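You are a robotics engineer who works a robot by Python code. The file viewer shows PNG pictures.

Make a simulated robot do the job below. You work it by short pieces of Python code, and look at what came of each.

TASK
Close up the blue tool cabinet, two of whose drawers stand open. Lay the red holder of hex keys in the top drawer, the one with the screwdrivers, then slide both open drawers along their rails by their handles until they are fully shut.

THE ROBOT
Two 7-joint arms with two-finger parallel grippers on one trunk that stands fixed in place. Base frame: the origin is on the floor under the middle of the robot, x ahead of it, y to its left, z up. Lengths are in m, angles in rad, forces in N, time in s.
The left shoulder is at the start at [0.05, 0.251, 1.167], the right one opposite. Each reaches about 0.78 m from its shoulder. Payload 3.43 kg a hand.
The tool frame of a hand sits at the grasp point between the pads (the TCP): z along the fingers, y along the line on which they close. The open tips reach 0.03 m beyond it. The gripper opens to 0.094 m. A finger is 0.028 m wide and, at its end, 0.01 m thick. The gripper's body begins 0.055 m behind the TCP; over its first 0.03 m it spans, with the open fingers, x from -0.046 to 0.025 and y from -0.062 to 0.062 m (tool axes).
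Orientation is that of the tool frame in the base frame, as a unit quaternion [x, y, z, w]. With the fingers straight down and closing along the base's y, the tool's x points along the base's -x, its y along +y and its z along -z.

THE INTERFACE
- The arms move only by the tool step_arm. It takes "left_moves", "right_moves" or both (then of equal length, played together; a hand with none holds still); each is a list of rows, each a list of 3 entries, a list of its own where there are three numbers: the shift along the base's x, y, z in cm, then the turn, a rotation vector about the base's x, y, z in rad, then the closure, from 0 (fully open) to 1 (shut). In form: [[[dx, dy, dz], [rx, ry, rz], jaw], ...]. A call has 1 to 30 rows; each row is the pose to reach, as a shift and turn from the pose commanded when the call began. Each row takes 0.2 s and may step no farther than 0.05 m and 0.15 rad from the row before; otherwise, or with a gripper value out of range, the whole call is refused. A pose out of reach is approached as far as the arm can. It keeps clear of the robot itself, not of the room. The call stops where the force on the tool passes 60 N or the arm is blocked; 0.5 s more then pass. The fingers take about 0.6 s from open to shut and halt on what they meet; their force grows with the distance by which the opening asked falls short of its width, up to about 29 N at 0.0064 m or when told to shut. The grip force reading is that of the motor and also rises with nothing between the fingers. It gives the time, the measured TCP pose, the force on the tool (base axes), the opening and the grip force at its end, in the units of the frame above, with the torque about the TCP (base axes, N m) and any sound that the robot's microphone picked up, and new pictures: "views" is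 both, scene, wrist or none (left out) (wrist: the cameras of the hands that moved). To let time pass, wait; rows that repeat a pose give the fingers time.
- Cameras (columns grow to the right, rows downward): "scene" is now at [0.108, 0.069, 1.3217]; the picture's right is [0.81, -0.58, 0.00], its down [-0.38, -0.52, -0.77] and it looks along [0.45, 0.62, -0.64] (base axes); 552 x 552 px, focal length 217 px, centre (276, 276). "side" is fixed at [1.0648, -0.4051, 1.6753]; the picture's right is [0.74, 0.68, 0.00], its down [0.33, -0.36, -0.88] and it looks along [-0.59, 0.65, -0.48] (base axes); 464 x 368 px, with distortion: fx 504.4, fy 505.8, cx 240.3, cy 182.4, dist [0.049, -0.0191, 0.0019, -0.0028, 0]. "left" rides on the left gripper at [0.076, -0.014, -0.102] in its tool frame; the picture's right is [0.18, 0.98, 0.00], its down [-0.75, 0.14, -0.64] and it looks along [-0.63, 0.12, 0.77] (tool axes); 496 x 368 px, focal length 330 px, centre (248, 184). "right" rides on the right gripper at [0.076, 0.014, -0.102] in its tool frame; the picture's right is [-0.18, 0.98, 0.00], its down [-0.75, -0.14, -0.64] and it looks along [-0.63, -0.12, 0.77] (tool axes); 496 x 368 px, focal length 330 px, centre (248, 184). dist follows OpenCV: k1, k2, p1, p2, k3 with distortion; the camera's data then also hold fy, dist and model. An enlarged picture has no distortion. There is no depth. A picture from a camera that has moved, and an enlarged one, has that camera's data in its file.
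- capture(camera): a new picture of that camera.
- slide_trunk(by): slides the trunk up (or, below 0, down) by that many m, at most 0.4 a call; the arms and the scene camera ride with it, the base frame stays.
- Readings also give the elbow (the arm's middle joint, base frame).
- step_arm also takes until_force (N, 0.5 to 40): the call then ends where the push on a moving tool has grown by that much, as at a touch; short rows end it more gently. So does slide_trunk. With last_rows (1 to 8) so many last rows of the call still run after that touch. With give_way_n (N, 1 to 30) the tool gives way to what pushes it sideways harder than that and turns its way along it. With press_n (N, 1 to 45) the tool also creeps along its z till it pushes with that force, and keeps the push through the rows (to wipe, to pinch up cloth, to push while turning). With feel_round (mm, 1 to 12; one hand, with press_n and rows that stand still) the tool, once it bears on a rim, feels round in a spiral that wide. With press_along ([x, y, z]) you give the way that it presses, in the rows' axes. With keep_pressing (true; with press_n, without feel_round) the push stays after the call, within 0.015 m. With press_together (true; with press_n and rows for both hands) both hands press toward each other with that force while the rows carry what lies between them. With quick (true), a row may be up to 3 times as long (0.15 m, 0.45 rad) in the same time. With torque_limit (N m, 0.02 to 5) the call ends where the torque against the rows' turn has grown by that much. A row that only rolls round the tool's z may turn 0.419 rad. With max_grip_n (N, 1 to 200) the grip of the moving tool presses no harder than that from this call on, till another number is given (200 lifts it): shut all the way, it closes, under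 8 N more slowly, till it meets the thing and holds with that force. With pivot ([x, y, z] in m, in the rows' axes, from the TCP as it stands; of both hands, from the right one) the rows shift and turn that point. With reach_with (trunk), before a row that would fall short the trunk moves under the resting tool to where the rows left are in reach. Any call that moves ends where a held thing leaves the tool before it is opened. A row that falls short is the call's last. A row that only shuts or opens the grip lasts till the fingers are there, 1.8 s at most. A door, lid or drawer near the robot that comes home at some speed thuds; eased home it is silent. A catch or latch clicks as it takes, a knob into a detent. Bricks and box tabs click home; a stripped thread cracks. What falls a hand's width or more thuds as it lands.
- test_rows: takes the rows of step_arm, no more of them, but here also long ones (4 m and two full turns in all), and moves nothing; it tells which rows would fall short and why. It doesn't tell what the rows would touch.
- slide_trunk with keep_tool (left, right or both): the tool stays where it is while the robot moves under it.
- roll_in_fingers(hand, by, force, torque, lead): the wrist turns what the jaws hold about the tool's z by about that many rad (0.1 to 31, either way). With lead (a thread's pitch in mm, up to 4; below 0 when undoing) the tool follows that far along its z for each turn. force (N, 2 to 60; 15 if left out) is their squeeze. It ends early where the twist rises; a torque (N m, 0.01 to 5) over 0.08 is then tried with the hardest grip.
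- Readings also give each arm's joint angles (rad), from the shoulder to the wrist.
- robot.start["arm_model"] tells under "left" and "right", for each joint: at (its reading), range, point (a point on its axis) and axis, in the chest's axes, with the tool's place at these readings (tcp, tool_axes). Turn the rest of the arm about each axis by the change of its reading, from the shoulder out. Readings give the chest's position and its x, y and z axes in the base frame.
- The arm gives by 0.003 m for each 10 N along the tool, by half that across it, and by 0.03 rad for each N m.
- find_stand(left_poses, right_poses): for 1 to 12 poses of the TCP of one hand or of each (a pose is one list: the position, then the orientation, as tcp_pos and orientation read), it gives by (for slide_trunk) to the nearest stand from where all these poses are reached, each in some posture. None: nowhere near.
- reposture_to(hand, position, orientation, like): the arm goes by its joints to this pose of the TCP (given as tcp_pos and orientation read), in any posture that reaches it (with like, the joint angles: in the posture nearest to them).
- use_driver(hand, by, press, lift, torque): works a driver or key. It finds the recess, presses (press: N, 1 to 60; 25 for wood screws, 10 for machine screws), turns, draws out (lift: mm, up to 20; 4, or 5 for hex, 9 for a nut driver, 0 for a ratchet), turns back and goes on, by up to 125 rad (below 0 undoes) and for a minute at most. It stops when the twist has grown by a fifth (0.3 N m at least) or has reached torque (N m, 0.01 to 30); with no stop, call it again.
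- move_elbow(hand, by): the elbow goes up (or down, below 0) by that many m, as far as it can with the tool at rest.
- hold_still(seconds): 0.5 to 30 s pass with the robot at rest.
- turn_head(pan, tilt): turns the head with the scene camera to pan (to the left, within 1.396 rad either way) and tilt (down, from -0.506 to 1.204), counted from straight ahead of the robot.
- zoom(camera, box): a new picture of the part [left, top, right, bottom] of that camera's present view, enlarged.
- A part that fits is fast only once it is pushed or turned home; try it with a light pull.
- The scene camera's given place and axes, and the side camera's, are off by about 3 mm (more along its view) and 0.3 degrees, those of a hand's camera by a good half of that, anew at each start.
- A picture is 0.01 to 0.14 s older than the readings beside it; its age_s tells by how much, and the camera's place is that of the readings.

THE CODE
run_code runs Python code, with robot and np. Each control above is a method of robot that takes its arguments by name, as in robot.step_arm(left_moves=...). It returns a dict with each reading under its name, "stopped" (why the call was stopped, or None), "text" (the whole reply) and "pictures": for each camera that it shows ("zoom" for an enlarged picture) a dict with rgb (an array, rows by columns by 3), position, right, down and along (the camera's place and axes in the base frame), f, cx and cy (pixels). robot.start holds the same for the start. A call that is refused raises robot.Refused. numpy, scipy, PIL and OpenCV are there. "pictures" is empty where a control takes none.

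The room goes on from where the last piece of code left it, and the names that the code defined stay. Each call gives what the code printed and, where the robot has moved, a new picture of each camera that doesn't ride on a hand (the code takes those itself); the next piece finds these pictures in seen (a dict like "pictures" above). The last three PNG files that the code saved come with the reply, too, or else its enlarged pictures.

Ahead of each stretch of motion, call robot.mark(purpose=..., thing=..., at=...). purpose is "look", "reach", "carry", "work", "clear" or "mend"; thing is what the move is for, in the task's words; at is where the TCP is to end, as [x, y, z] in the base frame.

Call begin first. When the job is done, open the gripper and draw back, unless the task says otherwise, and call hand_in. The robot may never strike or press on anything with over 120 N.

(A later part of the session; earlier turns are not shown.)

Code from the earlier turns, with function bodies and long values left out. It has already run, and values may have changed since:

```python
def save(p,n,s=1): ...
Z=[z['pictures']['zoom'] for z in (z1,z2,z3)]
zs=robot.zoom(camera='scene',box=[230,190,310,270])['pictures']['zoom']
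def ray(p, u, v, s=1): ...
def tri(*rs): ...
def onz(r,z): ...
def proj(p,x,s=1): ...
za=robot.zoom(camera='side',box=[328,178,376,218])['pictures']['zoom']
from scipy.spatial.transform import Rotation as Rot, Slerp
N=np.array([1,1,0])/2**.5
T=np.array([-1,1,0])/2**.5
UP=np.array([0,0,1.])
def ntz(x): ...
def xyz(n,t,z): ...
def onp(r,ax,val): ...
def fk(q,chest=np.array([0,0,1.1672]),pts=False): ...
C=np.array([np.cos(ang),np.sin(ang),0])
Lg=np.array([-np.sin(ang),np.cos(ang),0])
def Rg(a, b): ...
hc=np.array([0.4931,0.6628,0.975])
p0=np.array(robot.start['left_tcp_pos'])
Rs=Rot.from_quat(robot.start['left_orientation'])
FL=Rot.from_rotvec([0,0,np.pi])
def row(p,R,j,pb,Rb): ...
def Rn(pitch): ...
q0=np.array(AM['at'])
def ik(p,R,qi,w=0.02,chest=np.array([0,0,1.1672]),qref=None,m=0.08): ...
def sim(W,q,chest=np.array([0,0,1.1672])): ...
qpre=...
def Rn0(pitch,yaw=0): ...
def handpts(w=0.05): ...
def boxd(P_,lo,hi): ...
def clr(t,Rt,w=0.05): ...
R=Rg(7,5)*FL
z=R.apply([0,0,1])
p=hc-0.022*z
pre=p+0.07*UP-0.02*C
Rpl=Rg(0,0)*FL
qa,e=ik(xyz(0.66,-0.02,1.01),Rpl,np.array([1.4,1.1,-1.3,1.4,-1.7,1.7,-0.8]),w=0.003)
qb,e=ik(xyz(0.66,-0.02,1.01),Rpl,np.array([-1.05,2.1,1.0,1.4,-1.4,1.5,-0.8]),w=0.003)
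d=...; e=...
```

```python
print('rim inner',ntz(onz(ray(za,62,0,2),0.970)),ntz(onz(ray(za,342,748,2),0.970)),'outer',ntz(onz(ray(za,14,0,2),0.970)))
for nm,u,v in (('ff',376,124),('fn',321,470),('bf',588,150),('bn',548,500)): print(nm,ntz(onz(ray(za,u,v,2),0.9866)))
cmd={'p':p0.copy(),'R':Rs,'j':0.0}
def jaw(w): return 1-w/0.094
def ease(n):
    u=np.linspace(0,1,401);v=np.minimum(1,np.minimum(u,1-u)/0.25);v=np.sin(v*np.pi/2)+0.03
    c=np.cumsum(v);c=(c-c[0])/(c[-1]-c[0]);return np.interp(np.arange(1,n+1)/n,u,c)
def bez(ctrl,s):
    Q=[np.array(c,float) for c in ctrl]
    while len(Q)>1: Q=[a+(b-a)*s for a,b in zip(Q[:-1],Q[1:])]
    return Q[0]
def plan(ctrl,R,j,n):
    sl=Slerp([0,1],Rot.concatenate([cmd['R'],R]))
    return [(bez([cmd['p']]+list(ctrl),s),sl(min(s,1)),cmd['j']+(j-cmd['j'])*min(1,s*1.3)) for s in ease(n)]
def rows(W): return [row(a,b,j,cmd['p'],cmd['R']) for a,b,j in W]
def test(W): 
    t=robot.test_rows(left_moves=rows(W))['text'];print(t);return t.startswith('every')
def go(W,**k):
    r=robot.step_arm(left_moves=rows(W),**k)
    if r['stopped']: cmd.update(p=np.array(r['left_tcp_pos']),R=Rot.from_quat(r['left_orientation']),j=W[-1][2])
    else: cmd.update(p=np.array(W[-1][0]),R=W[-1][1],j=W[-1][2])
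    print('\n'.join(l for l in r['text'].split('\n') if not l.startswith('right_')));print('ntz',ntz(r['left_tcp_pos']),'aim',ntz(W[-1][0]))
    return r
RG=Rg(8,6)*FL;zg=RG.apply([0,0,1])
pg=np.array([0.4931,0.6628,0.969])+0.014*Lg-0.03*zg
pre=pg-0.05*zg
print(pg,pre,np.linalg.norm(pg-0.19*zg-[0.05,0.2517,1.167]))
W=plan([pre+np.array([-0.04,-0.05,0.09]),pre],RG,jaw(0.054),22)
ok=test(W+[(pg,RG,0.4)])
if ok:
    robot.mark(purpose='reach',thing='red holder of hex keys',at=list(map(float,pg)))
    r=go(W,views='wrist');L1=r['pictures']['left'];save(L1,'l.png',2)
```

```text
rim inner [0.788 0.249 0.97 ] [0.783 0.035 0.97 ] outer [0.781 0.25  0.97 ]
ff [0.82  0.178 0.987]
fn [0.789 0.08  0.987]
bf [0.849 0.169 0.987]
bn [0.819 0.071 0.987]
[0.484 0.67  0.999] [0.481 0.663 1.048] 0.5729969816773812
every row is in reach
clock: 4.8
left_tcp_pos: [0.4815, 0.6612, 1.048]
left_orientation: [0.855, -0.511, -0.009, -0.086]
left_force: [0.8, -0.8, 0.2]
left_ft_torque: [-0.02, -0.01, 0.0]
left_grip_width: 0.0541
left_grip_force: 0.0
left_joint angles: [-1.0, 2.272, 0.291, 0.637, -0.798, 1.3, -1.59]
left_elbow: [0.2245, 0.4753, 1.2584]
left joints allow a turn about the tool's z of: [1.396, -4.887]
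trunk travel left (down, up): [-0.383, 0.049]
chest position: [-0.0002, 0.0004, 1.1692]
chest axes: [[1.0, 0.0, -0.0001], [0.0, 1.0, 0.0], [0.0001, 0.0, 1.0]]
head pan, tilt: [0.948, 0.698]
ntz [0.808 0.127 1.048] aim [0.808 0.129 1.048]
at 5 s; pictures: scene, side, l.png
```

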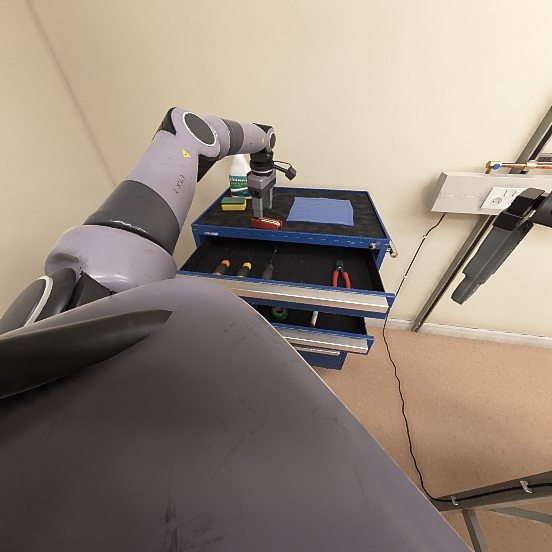

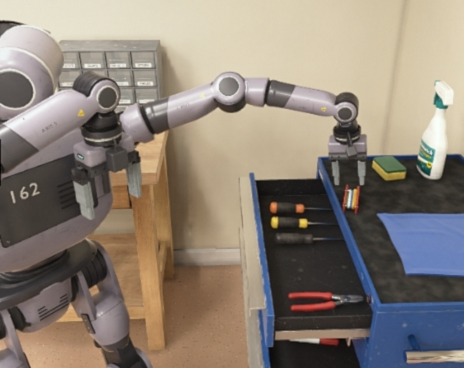

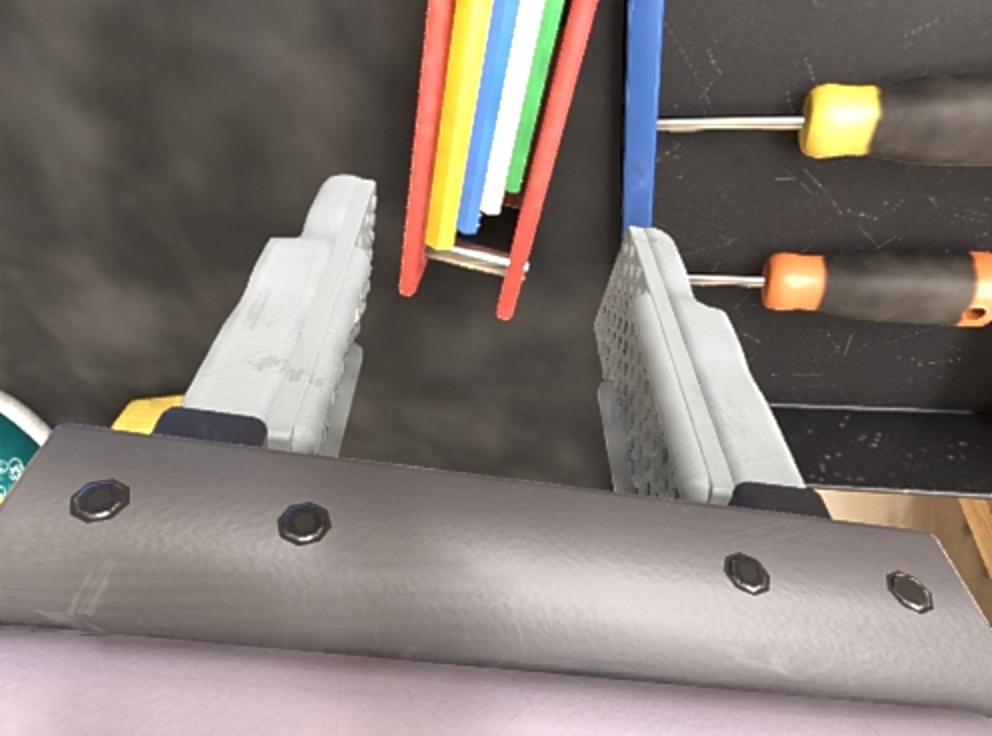

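```python
def cl(x): x=np.array(x);return np.array([x@C,x@Lg,x[2]]).round(4)
np.set_printoptions(precision=4)
zs2=robot.zoom(camera='scene',box=[230,185,300,255])['pictures']['zoom']
za2=robot.zoom(camera='side',box=[310,150,390,220])['pictures']['zoom']
save(zs2,'zs.png',1.5);save(za2,'za.png',2)
a=tri(ray(L1,407,293,2),ray(zs,271,264,1.5),ray(za,588,150,2));print(a,cl(a[0]))
a=tri(ray(L1,505,317,2),ray(za,376,124,2));print(a,cl(a[0]))
for zt in (0.9866,):
  for nm,u,v in (('back outer far',399,290),('back outer near',428,0),('front outer far',514,315),('front outer near',599,0)):
    print(nm,cl(onz(ray(L1,u,v,2),zt)))
for nm,u,v in (('rim in',633,0),('rim in',624,220),('rim out',664,0),('rim out',652,220)):
    q=onz(ray(L1,u,v,2),0.970);print(nm,cl(q),ntz(q))
Rm=Rot.from_quat(r['left_orientation']);pm=np.array(r['left_tcp_pos'])
for y in (-0.037,-0.027,0.027,0.037):
    print(y,[proj(L1,pm+Rm.apply([x,y,0.03]),2).round() for x in (0.014,-0.014)],[cl(pg+RG.apply([x,y,0.03])) for x in (0.014,-0.014)],ntz(pg+RG.apply([0.014,y,0.03])),proj(za2,pm+Rm.apply([0.014,y,0.03]),2).round(),proj(zs2,pm+Rm.apply([0.014,y,0.03]),1.5).round())
```

```text
(array([0.4834, 0.7176, 0.9863]), [0.002, 0.0035, 0.0021]) [0.7623 0.4093 0.9863]
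(array([0.4557, 0.7031, 0.9885]), [0.0007, 0.0007]) [0.731  0.4094 0.9885]
back outer far [0.7662 0.4108 0.9866]
back outer near [0.7666 0.326  0.9866]
front outer far [0.729  0.4093 0.9866]
front outer near [0.7296 0.3173 0.9866]
rim in [0.7212 0.3199 0.97  ] [0.7835 0.0923 0.97  ]
rim in [0.7043 0.3769 0.97  ] [0.7843 0.1518 0.97  ]
rim out [0.7141 0.3182 0.97  ] [0.7763 0.0928 0.97  ]
rim out [0.6965 0.3746 0.97  ] [0.7761 0.1519 0.97  ]
-0.037 [array([337., 159.]), array([333., 271.])] [array([0.7822, 0.3564, 0.9727]), array([0.7817, 0.3842, 0.9756])] [0.8526 0.1092 0.9727] [616. 387.] [493. 259.]
-0.027 [array([385., 168.]), array([375., 278.])] [array([0.7722, 0.3564, 0.9713]), array([0.7718, 0.3842, 0.9742])] [0.8431 0.1121 0.9713] [574. 387.] [478. 276.]
0.027 [array([627., 211.]), array([592., 312.])] [array([0.7188, 0.3564, 0.9638]), array([0.7184, 0.3842, 0.9667])] [0.792  0.1279 0.9638] [352. 387.] [390. 371.]
0.037 [array([670., 219.]), array([631., 318.])] [array([0.7089, 0.3564, 0.9624]), array([0.7085, 0.3842, 0.9653])] [0.7826 0.1308 0.9624] [312. 387.] [372. 390.]
at 5 s; pictures: zs.png, za.png
```

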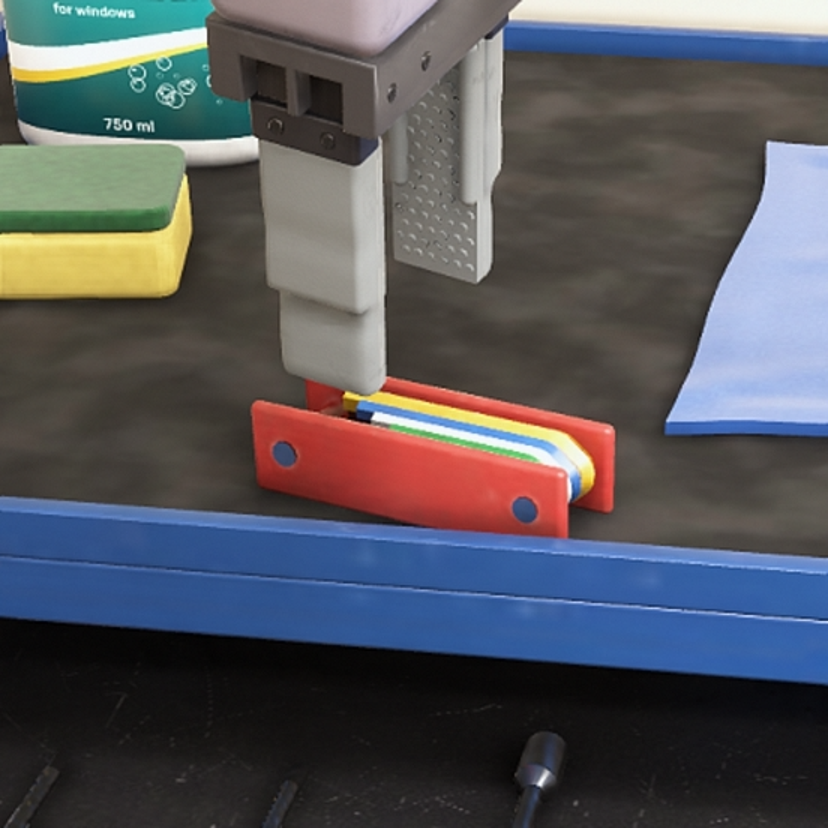

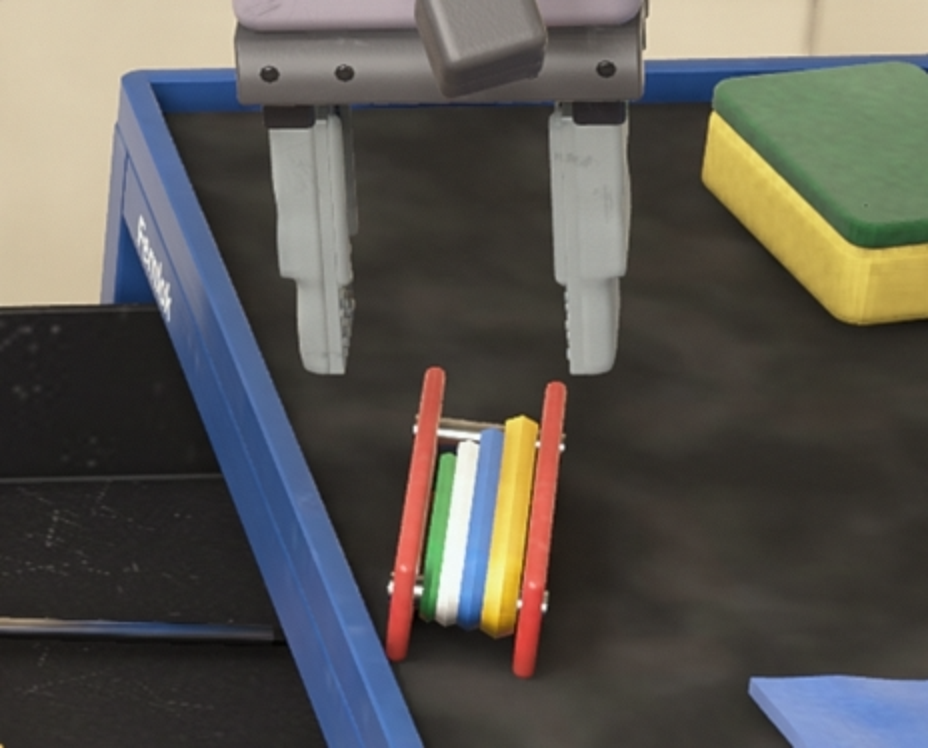

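```python
RG=Rg(8.5,7)*FL;zg=RG.apply([0,0,1])
tip=0.7487*C+0.372*Lg+0.969*UP
pg=tip-0.03*zg
print(np.linalg.norm(pg-0.19*zg-[0.05,0.2517,1.167]))
W=plan([pg-0.035*zg,pg],RG,jaw(0.048),7)
if test(W):
    robot.mark(purpose='reach',thing='red holder of hex keys',at=list(map(float,pg)))
    r=go(W,until_force=6,views='wrist');save(r['pictures']['left'],'l0.png',2)
    err=np.array(r['left_tcp_pos'])-pg;print(cl(err))
    if not r['stopped'] and np.linalg.norm(err)<0.004:
        r=go([(pg,RG,1.0)],views='wrist');L2=r['pictures']['left'];save(L2,'l.png',2)
    za2=robot.zoom(camera='side',box=[310,150,390,220])['pictures']['zoom'];save(za2,'za.png',2)
```

```text
0.5739398054667179
every row is in reach
clock: 7.3
left_tcp_pos: [0.4874, 0.672, 0.999]
left_orientation: [0.854, -0.511, -0.012, -0.096]
left_force: [0.2, -0.3, -0.8]
left_ft_torque: [-0.01, 0.0, -0.01]
left_grip_width: 0.048
left_grip_force: 0.0
left_joint angles: [-1.169, 2.316, 0.187, 0.541, -0.588, 1.196, -1.665]
left_elbow: [0.2465, 0.469, 1.2296]
left joints allow a turn about the tool's z of: [1.396, -4.712]
trunk travel left (down, up): [-0.383, 0.049]
chest position: [-0.001, 0.0001, 1.1668]
chest axes: [[1.0, 0.0, -0.0002], [0.0, 1.0, 0.0003], [0.0002, -0.0003, 1.0]]
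head pan, tilt: [0.948, 0.698]
ntz [0.8198 0.1305 0.999 ] aim [0.8199 0.1318 0.9984]
[ 0.0003 -0.0012  0.0006]
clock: 8.4
left_tcp_pos: [0.4873, 0.673, 1.0015]
left_orientation: [0.855, -0.509, -0.011, -0.096]
left_force: [0.1, -0.1, 4.0]
left_mean force: [-0.36, 0.19, 2.36]
left_ft_torque: [-0.02, 0.06, 0.05]
left_grip_width: 0.0368
left_grip_force: 28.8
left_joint angles: [-1.162, 2.314, 0.185, 0.546, -0.593, 1.197, -1.658]
left_elbow: [0.2443, 0.4637, 1.2308]
left joints allow a turn about the tool's z of: [1.396, -4.712]
trunk travel left (down, up): [-0.383, 0.049]
chest position: [-0.0014, 0.0001, 1.1668]
chest axes: [[1.0, 0.0, 0.0003], [0.0, 1.0, 0.0003], [-0.0003, -0.0003, 1.0]]
head pan, tilt: [0.948, 0.698]
ntz [0.8205 0.1313 1.0015] aim [0.8199 0.1318 0.9984]
at 8 s; pictures: scene, side, l0.png, l.png, za.png
```

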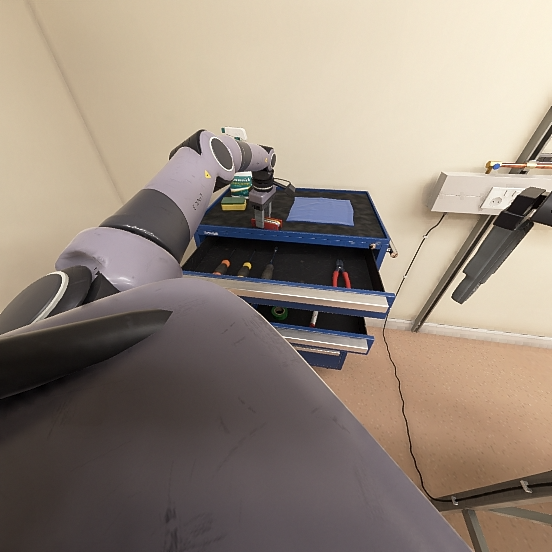

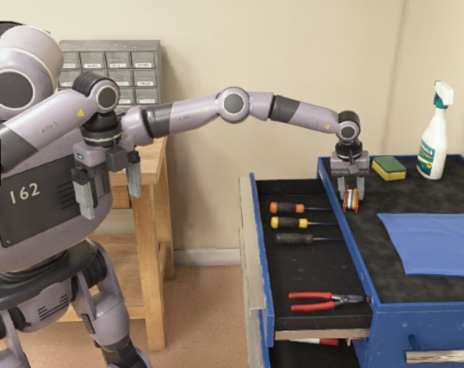

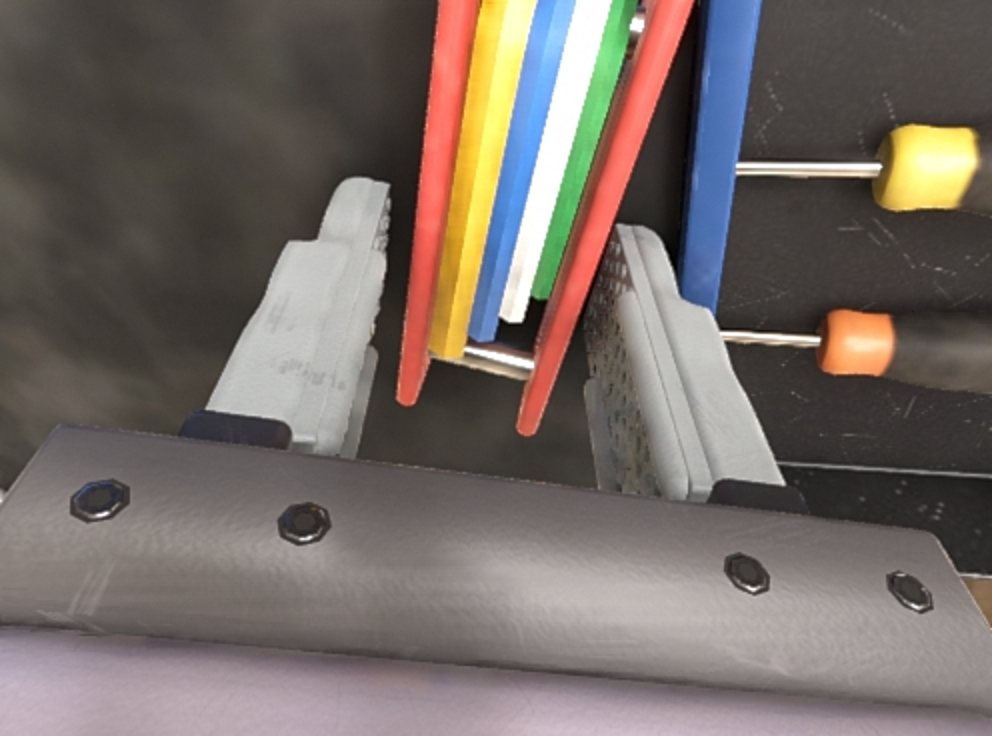

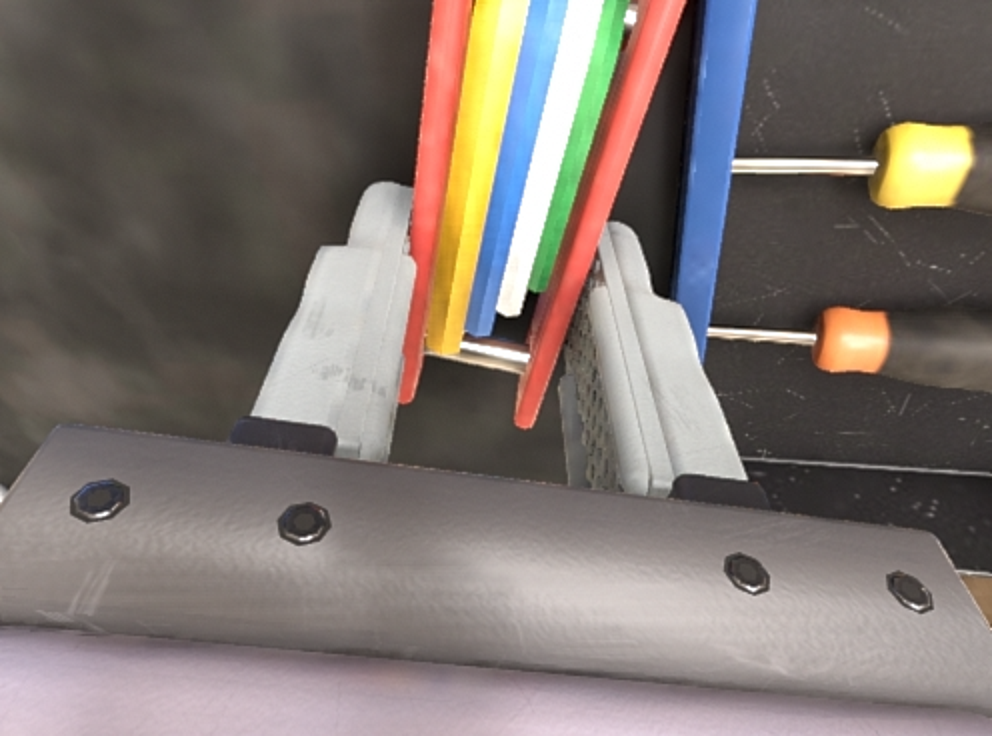

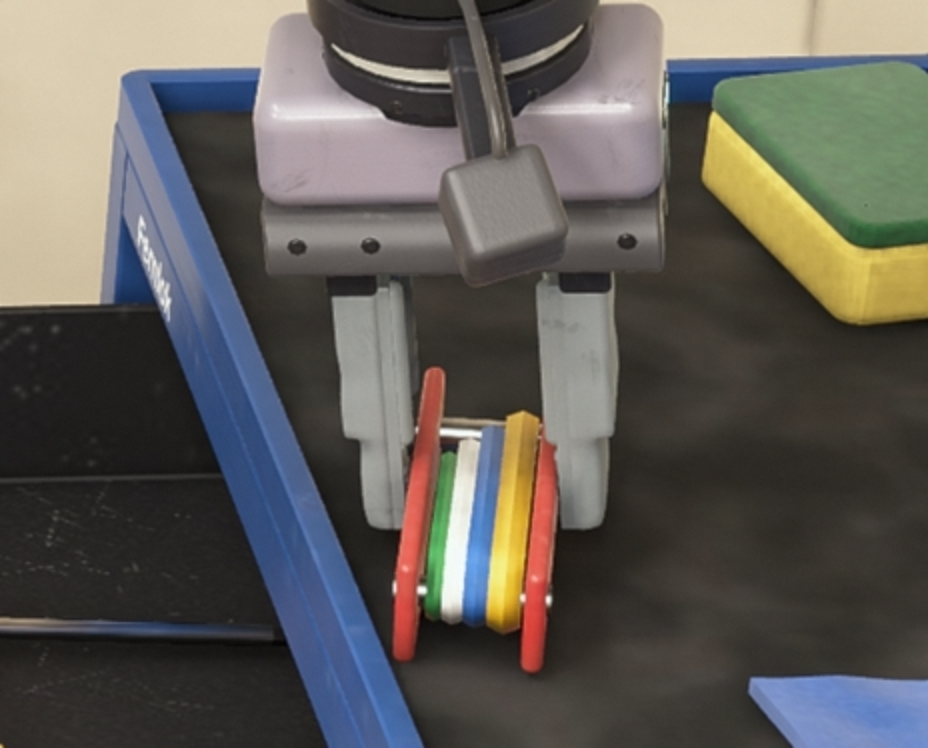

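```python
print('nut driver',ntz(onz(ray(Z[1],172,172),0.875)),'plier',ntz(onz(ray(Z[1],195,261),0.866)))
RP=Rg(0,7)*FL
pp=xyz(0.668,-0.010,0.917)
ctrl=[cmd['p'],cmd['p']+0.085*UP,xyz(0.668,-0.010,1.075),pp]
sl=Slerp([0,1],Rot.concatenate([cmd['R'],RP]))
W=[(bez(ctrl,s),sl(float(np.clip((s-0.15)/0.7,0,1))),1.0) for s in ease(16)]
if test(W):
    robot.mark(purpose='carry',thing='red holder of hex keys',at=list(map(float,xyz(0.668,-0.010,0.899))))
    r=go(W,views='wrist');L3=r['pictures']['left'];save(L3,'l.png',2)
    za3=robot.zoom(camera='side',box=[260,205,360,295])['pictures']['zoom'];save(za3,'za.png',2)
    zs3=robot.zoom(camera='scene',box=[250,225,340,315])['pictures']['zoom'];save(zs3,'zs.png',1.5)
```

```text
nut driver [0.6603 0.0823 0.875 ] plier [ 0.6658 -0.1334  0.866 ]
every row is in reach
clock: 12.0
left_tcp_pos: [0.4798, 0.4642, 0.9175]
left_orientation: [0.855, -0.515, -0.052, -0.031]
left_force: [0.2, -0.5, -2.8]
left_ft_torque: [0.02, 0.01, -0.01]
left_grip_width: 0.0355
left_grip_force: 25.0
left_joint angles: [-1.016, 2.41, 0.291, 1.34, -0.942, 0.986, -0.942]
left_elbow: [0.2515, 0.4453, 1.2701]
left joints allow a turn about the tool's z of: [2.094, -4.014]
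trunk travel left (down, up): [-0.383, 0.049]
chest position: [-0.0011, 0.0005, 1.1672]
chest axes: [[1.0, 0.0, -0.0002], [0.0, 1.0, -0.0001], [0.0002, 0.0001, 1.0]]
head pan, tilt: [0.948, 0.698]
ntz [ 0.6675 -0.011   0.9175] aim [ 0.668 -0.01   0.917]
at 12 s; pictures: scene, side, l.png, za.png, zs.png
```

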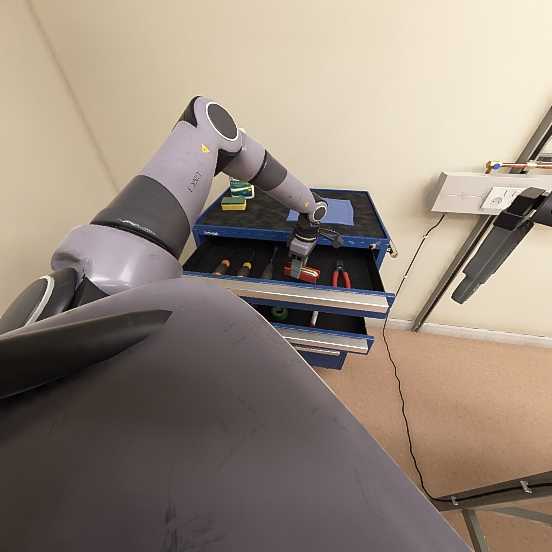

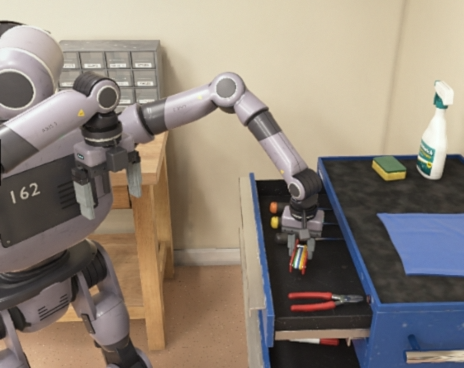

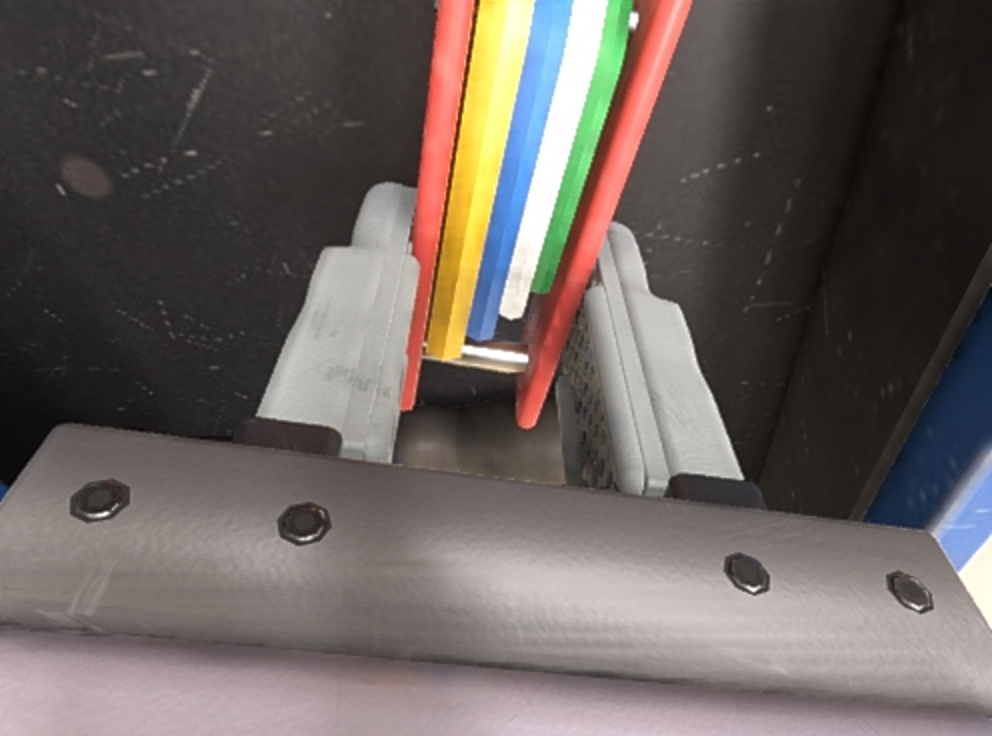

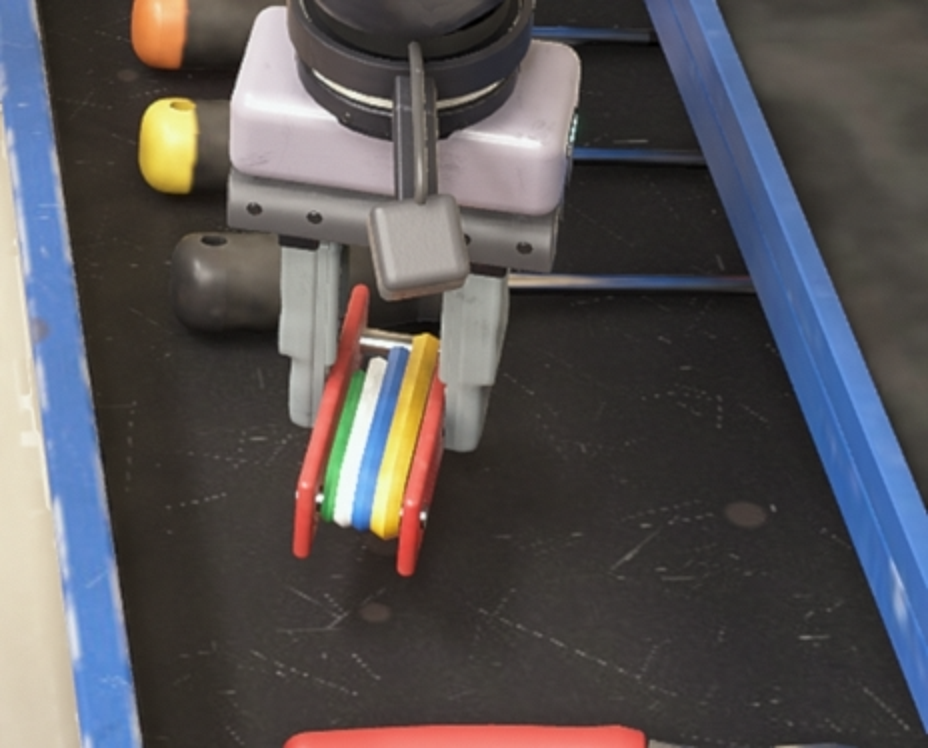

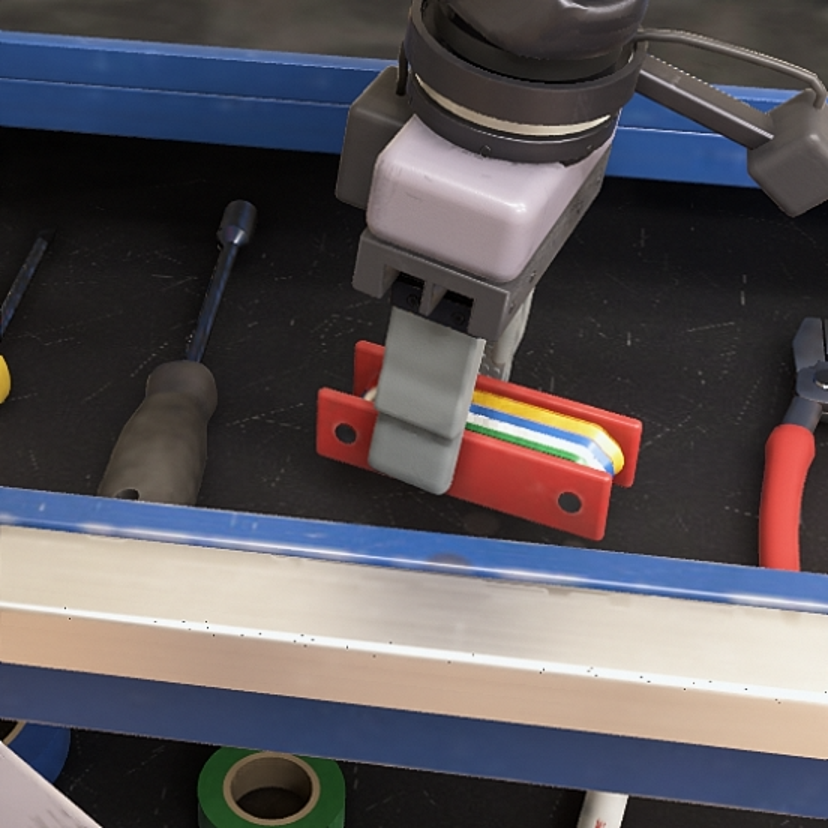

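```python
W=[(pp-UP*d_,RP,1.0) for d_ in (0.005,0.01,0.013,0.016,0.0185,0.021,0.0235,0.026,0.0285,0.031,0.033)]
r=go(W,until_force=3,views='wrist');save(r['pictures']['left'],'l.png',2)
```

```text
clock: 14.5
left_tcp_pos: [0.4802, 0.4663, 0.8922]
left_orientation: [0.855, -0.515, -0.052, -0.031]
left_force: [-0.2, 0.2, -2.2]
left_ft_torque: [0.0, 0.02, -0.01]
left_grip_width: 0.0355
left_grip_force: 25.1
left_joint angles: [-1.096, 2.417, 0.305, 1.306, -0.939, 0.939, -0.949]
left_elbow: [0.2604, 0.4438, 1.2524]
left joints allow a turn about the tool's z of: [2.094, -4.014]
trunk travel left (down, up): [-0.383, 0.048]
chest position: [-0.0012, 0.0004, 1.1671]
chest axes: [[1.0, 0.0, 0.0], [0.0, 1.0, 0.0], [0.0, 0.0, 1.0]]
head pan, tilt: [0.948, 0.698]
stopped in row 10 (left hand): the force on the tool changed by as much as was asked; the commanded pose now lies on the row's line, as far along as the tool got
ntz [ 0.6693 -0.0098  0.8922] aim [ 0.668 -0.01   0.884]
at 15 s; pictures: scene, side, l.png
```

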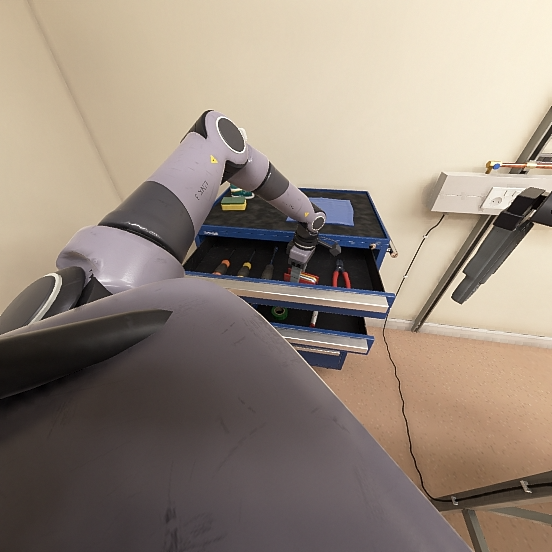

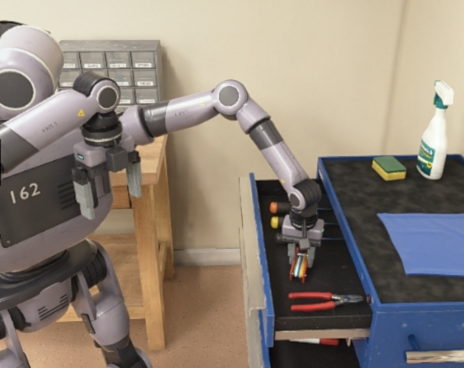

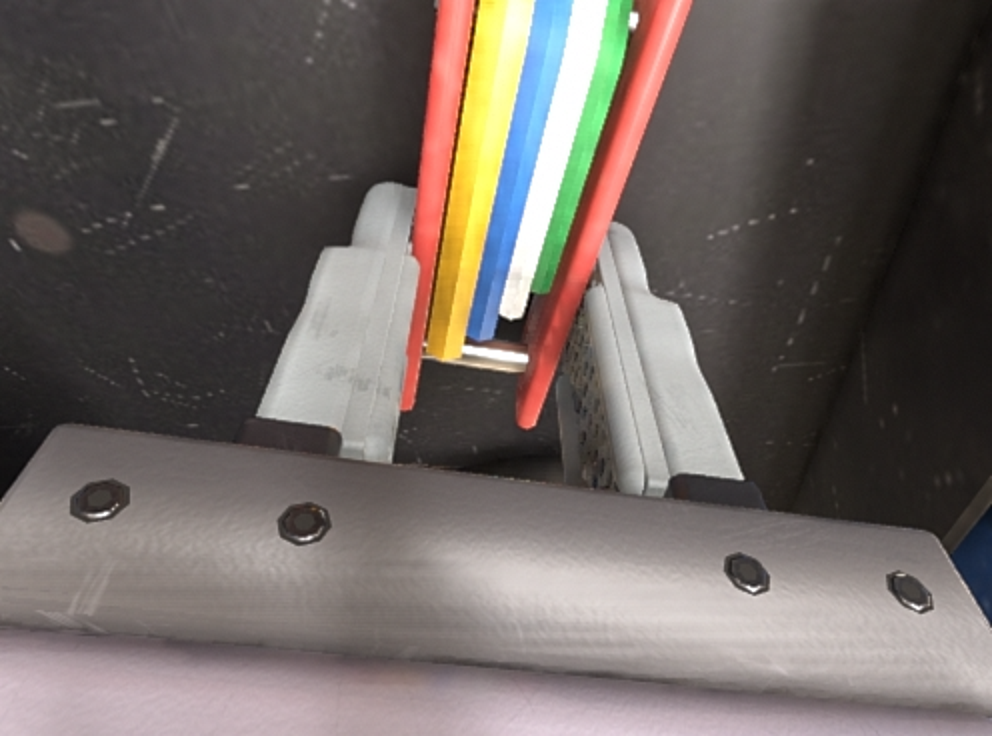

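```python
np.set_printoptions(precision=3)
cmd.update(p=xyz(0.668,-0.010,0.8922),R=RP)
qc=np.array(r['left_joint angles'])
def handpts(w=0.05):
    L=[]
    for x in (-0.014,0.014):
        for sy in (-1,1):
            for z_,th in ((0.03,0.01),(0.005,0.015),(-0.03,0.018)): L.append([x,sy*(w/2+th),z_])
    for x in (-0.046,0.025):
        for y in (-0.058,0,0.058):
            for z_ in (-0.05,-0.085,-0.13): L.append([x,y,z_])
    for x in (0.065,0.11):
        for y in (-0.035,0.005):
            for z_ in (-0.09,-0.135): L.append([x,y,z_])
    for a in np.arange(0,6.28,0.78): L.append([0.045*np.cos(a),0.045*np.sin(a),-0.19])
    return np.array(L)
res=[]
for sn,st,sz in ((0.62,0,1.05),(0.58,0,1.05),(0.54,0,1.03),(0.5,0,1.01),(0.47,0,1.0),(0.45,-0.02,1.0)):
    qs=qc.copy()
    for s in np.linspace(0,1,7)[1:]:
        qs,e=ik(bez([cmd['p'],xyz(0.668,-0.01,1.03),xyz(sn,st,sz)],s),RP,qs,w=0.01,m=0.02)
    print((sn,st,sz),qs,round(e,3))
    for en,et,ez,yaw in ((0.46,0.03,0.917,-25),(0.45,0.0,0.917,-25),(0.47,-0.02,0.95,-35),(0.49,-0.02,0.97,-40),(0.46,-0.03,0.93,-40),(0.52,0.0,1.0,-35)):
        tgt=xyz(en,et,ez)
        qe,e=ik(tgt,Rn0(90,yaw)*FL,np.array([-0.6,1.0,-0.45,2.3,-1.2,-1.3,-2.7]),w=0.003)
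        a=fk(qs)[0];d=(tgt-a)/np.linalg.norm(tgt-a)
        F=[fk(qs+(qe-qs)*s) for s in np.linspace(0,1,21)]
        rot=sum(Rot.from_matrix(F[i][1].T@F[i+1][1]).magnitude() for i in range(20));ln=sum(np.linalg.norm(F[i][0]-F[i+1][0]) for i in range(20))
        print('   ',(en,et,ez,yaw),qe,round(e,3),'dev',max(np.linalg.norm(np.cross(t-a,d)) for t,_ in F).round(3),'clr',min(clr(t,Rt) for t,Rt in F).round(3),'len',round(ln,2),'rot',round(rot,2))
```

```text
(0.62, 0, 1.05) [-0.555  2.389  0.208  1.591 -0.938  1.228 -0.867] 0.0
    (0.46, 0.03, 0.917, -25) [-0.631  1.008 -0.511  2.349 -1.324 -1.319 -2.825] 0.0 dev 0.112 clr -0.024 len 0.35 rot 2.32
    (0.45, 0.0, 0.917, -25) [-0.391  0.978 -0.738  2.339 -1.285 -1.402 -2.922] 0.0 dev 0.114 clr -0.022 len 0.35 rot 2.29
    (0.47, -0.02, 0.95, -35) [-0.497  1.08  -0.489  2.416 -1.176 -1.155 -2.909] 0.0 dev 0.1 clr -0.024 len 0.31 rot 2.29
    (0.49, -0.02, 0.97, -40) [-0.592  1.248 -0.323  2.433 -1.101 -1.085 -2.787] 0.004 dev 0.092 clr -0.024 len 0.29 rot 2.24
    (0.46, -0.03, 0.93, -40) [-0.486  1.063 -0.535  2.35  -1.263 -1.068 -2.836] 0.0 dev 0.105 clr -0.023 len 0.33 rot 2.19
    (0.52, 0.0, 1.0, -35) [-0.781  1.053  0.078  2.433 -0.978 -0.881 -2.922] 0.114 dev 0.101 clr -0.023 len 0.28 rot 2.44
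(0.58, 0, 1.05) [-0.455  2.396  0.171  1.768 -0.952  1.189 -0.756] 0.0
    (0.46, 0.03, 0.917, -25) [-0.631  1.008 -0.511  2.349 -1.324 -1.319 -2.825] 0.0 dev 0.098 clr -0.024 len 0.3 rot 2.43
    (0.45, 0.0, 0.917, -25) [-0.391  0.978 -0.738  2.339 -1.285 -1.402 -2.922] 0.0 dev 0.094 clr -0.024 len 0.29 rot 2.4
    (0.47, -0.02, 0.95, -35) [-0.497  1.08  -0.489  2.416 -1.176 -1.155 -2.909] 0.0 dev 0.077 clr -0.023 len 0.26 rot 2.39
    (0.49, -0.02, 0.97, -40) [-0.592  1.248 -0.323  2.433 -1.101 -1.085 -2.787] 0.004 dev 0.071 clr -0.019 len 0.25 rot 2.34
    (0.46, -0.03, 0.93, -40) [-0.486  1.063 -0.535  2.35  -1.263 -1.068 -2.836] 0.0 dev 0.079 clr -0.024 len 0.27 rot 2.28
    (0.52, 0.0, 1.0, -35) [-0.781  1.053  0.078  2.433 -0.978 -0.881 -2.922] 0.114 dev 0.093 clr -0.006 len 0.27 rot 2.55
(0.54, 0, 1.03) [-0.415  2.415  0.138  1.942 -0.985  1.095 -0.63 ] 0.0
    (0.46, 0.03, 0.917, -25) [-0.631  1.008 -0.511  2.349 -1.324 -1.319 -2.825] 0.0 dev 0.091 clr -0.022 len 0.25 rot 2.54
    (0.45, 0.0, 0.917, -25) [-0.391  0.978 -0.738  2.339 -1.285 -1.402 -2.922] 0.0 dev 0.078 clr -0.016 len 0.23 rot 2.51
    (0.47, -0.02, 0.95, -35) [-0.497  1.08  -0.489  2.416 -1.176 -1.155 -2.909] 0.0 dev 0.059 clr -0.009 len 0.21 rot 2.48
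    (0.49, -0.02, 0.97, -40) [-0.592  1.248 -0.323  2.433 -1.101 -1.085 -2.787] 0.004 dev 0.056 clr -0.002 len 0.21 rot 2.43
    (0.46, -0.03, 0.93, -40) [-0.486  1.063 -0.535  2.35  -1.263 -1.068 -2.836] 0.0 dev 0.054 clr -0.019 len 0.21 rot 2.37
    (0.52, 0.0, 1.0, -35) [-0.781  1.053  0.078  2.433 -0.978 -0.881 -2.922] 0.114 dev 0.098 clr 0.004 len 0.26 rot 2.65
(0.5, 0, 1.01) [-0.404  2.452  0.121  2.099 -1.023  0.991 -0.496] 0.0
    (0.46, 0.03, 0.917, -25) [-0.631  1.008 -0.511  2.349 -1.324 -1.319 -2.825] 0.0 dev 0.091 clr -0.006 len 0.22 rot 2.65
    (0.45, 0.0, 0.917, -25) [-0.391  0.978 -0.738  2.339 -1.285 -1.402 -2.922] 0.0 dev 0.073 clr -0.008 len 0.19 rot 2.62
    (0.47, -0.02, 0.95, -35) [-0.497  1.08  -0.489  2.416 -1.176 -1.155 -2.909] 0.0 dev 0.057 clr 0.0 len 0.18 rot 2.58
    (0.49, -0.02, 0.97, -40) [-0.592  1.248 -0.323  2.433 -1.101 -1.085 -2.787] 0.004 dev 0.056 clr 0.004 len 0.2 rot 2.51
    (0.46, -0.03, 0.93, -40) [-0.486  1.063 -0.535  2.35  -1.263 -1.068 -2.836] 0.0 dev 0.043 clr -0.003 len 0.16 rot 2.46
    (0.52, 0.0, 1.0, -35) [-0.781  1.053  0.078  2.433 -0.978 -0.881 -2.922] 0.114 dev 0.117 clr 0.008 len 0.28 rot 2.75
(0.47, 0, 1.0) [-0.399  2.49   0.124  2.205 -1.046  0.923 -0.393] 0.0
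    (0.46, 0.03, 0.917, -25) [-0.631  1.008 -0.511  2.349 -1.324 -1.319 -2.825] 0.0 dev 0.093 clr 0.02 len 0.22 rot 2.73
    (0.45, 0.0, 0.917, -25) [-0.391  0.978 -0.738  2.339 -1.285 -1.402 -2.922] 0.0 dev 0.075 clr 0.014 len 0.18 rot 2.7
    (0.47, -0.02, 0.95, -35) [-0.497  1.08  -0.489  2.416 -1.176 -1.155 -2.909] 0.0 dev 0.065 clr 0.018 len 0.19 rot 2.65
    (0.49, -0.02, 0.97, -40) [-0.592  1.248 -0.323  2.433 -1.101 -1.085 -2.787] 0.004 dev 0.081 clr 0.004 len 0.21 rot 2.58
    (0.46, -0.03, 0.93, -40) [-0.486  1.063 -0.535  2.35  -1.263 -1.068 -2.836] 0.0 dev 0.048 clr 0.022 len 0.16 rot 2.53
    (0.52, 0.0, 1.0, -35) [-0.781  1.053  0.078  2.433 -0.978 -0.881 -2.922] 0.114 dev 0.112 clr 0.008 len 0.3 rot 2.82
(0.45, -0.02, 1.0) [-0.446  2.546  0.212  2.222 -1.021  0.906 -0.311] 0.0
    (0.46, 0.03, 0.917, -25) [-0.631  1.008 -0.511  2.349 -1.324 -1.319 -2.825] 0.0 dev 0.082 clr 0.018 len 0.21 rot 2.75
    (0.45, 0.0, 0.917, -25) [-0.391  0.978 -0.738  2.339 -1.285 -1.402 -2.922] 0.0 dev 0.073 clr 0.017 len 0.18 rot 2.72
    (0.47, -0.02, 0.95, -35) [-0.497  1.08  -0.489  2.416 -1.176 -1.155 -2.909] 0.0 dev 0.071 clr 0.017 len 0.17 rot 2.67
    (0.49, -0.02, 0.97, -40) [-0.592  1.248 -0.323  2.433 -1.101 -1.085 -2.787] 0.004 dev 0.083 clr 0.004 len 0.2 rot 2.61
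    (0.46, -0.03, 0.93, -40) [-0.486  1.063 -0.535  2.35  -1.263 -1.068 -2.836] 0.0 dev 0.054 clr 0.027 len 0.15 rot 2.54
    (0.52, 0.0, 1.0, -35) [-0.781  1.053  0.078  2.433 -0.978 -0.881 -2.922] 0.114 dev 0.09 clr 0.008 len 0.29 rot 2.85
at 15 s; pictures: none, as the robot has not moved
```

```python
tgt=xyz(0.455,-0.01,0.917)
qe,e=ik(tgt,Rn0(90,-35)*FL,np.array([-0.6,1.0,-0.45,2.3,-1.2,-1.3,-2.7]),w=0.003);print(qe,e,fk(qe,pts=True)[2][3],fk(qe,pts=True)[2][5])
print(robot.find_stand(left_poses=[list(tgt)+list((Rn0(90,-35)*FL).as_quat())])['text'])
for yw in (0,-20,-40):
  for b in (7,-10,-20):
    R1=Rot.from_rotvec(UP*np.radians(yw))*Rg(0,b)*FL;sl=Slerp([0,1],Rot.concatenate([RP,R1]))
    qs=qc.copy()
    for s in np.linspace(0,1,7)[1:]:
        qs,e=ik(bez([cmd['p'],xyz(0.668,-0.01,1.03),xyz(0.46,-0.02,0.995)],s),sl(s),qs,w=0.01,m=0.02)
    a=fk(qs)[0];d=(tgt-a)/np.linalg.norm(tgt-a)
    F=[fk(qs+(qe-qs)*s) for s in np.linspace(0,1,21)]
    rot=sum(Rot.from_matrix(F[i][1].T@F[i+1][1]).magnitude() for i in range(20));ln=sum(np.linalg.norm(F[i][0]-F[i+1][0]) for i in range(20))
    print(yw,b,qs,round(e,3),'clr',min(clr(t,Rt) for t,Rt in F).round(3),'len',round(ln,2),'rot',round(rot,2),round((R1*RP.inv()).magnitude(),2))
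zb=robot.zoom(camera='side',box=[60,100,260,368])['pictures']['zoom'];save(zb,'zb.png',2)
```

```text
[-0.537  1.02  -0.552  2.33  -1.323 -1.154 -2.824] 1.080096914370134e-06 [-0.02   0.499  1.017] [0.142 0.282 0.917]
by: 0.0
0 7 [-0.467  2.546  0.194  2.193 -1.024  0.895 -0.34 ] 0.0 clr 0.02 len 0.15 rot 2.56 0.0
0 -10 [-0.315  2.278  0.068  2.251 -1.072  0.781 -0.461] 0.0 clr 0.03 len 0.16 rot 2.38 0.3
0 -20 [-0.185  2.108 -0.055  2.266 -1.079  0.741 -0.564] 0.0 clr 0.032 len 0.17 rot 2.28 0.47
-20 7 [-0.465  2.49   0.228  2.224 -1.13   0.92  -0.6  ] 0.0 clr 0.026 len 0.16 rot 2.47 0.35
-20 -10 [-0.371  2.178  0.165  2.205 -1.082  0.919 -0.808] 0.0 clr 0.026 len 0.17 rot 2.27 0.46
-20 -20 [-0.304  1.977  0.125  2.178 -1.052  0.962 -0.925] 0.0 clr 0.026 len 0.17 rot 2.18 0.58
-40 7 [-0.462  2.424  0.256  2.255 -1.226  0.945 -0.879] 0.0 clr 0.028 len 0.17 rot 2.4 0.7
-40 -10 [-0.449  2.131  0.267  2.162 -1.078  1.029 -1.151] 0.0 clr 0.02 len 0.17 rot 2.2 0.76
-40 -20 [-0.479  1.976  0.309  2.095 -0.992  1.099 -1.284] 0.0 clr 0.01 len 0.17 rot 2.11 0.84
at 15 s; pictures: scene, side, zb.png
```

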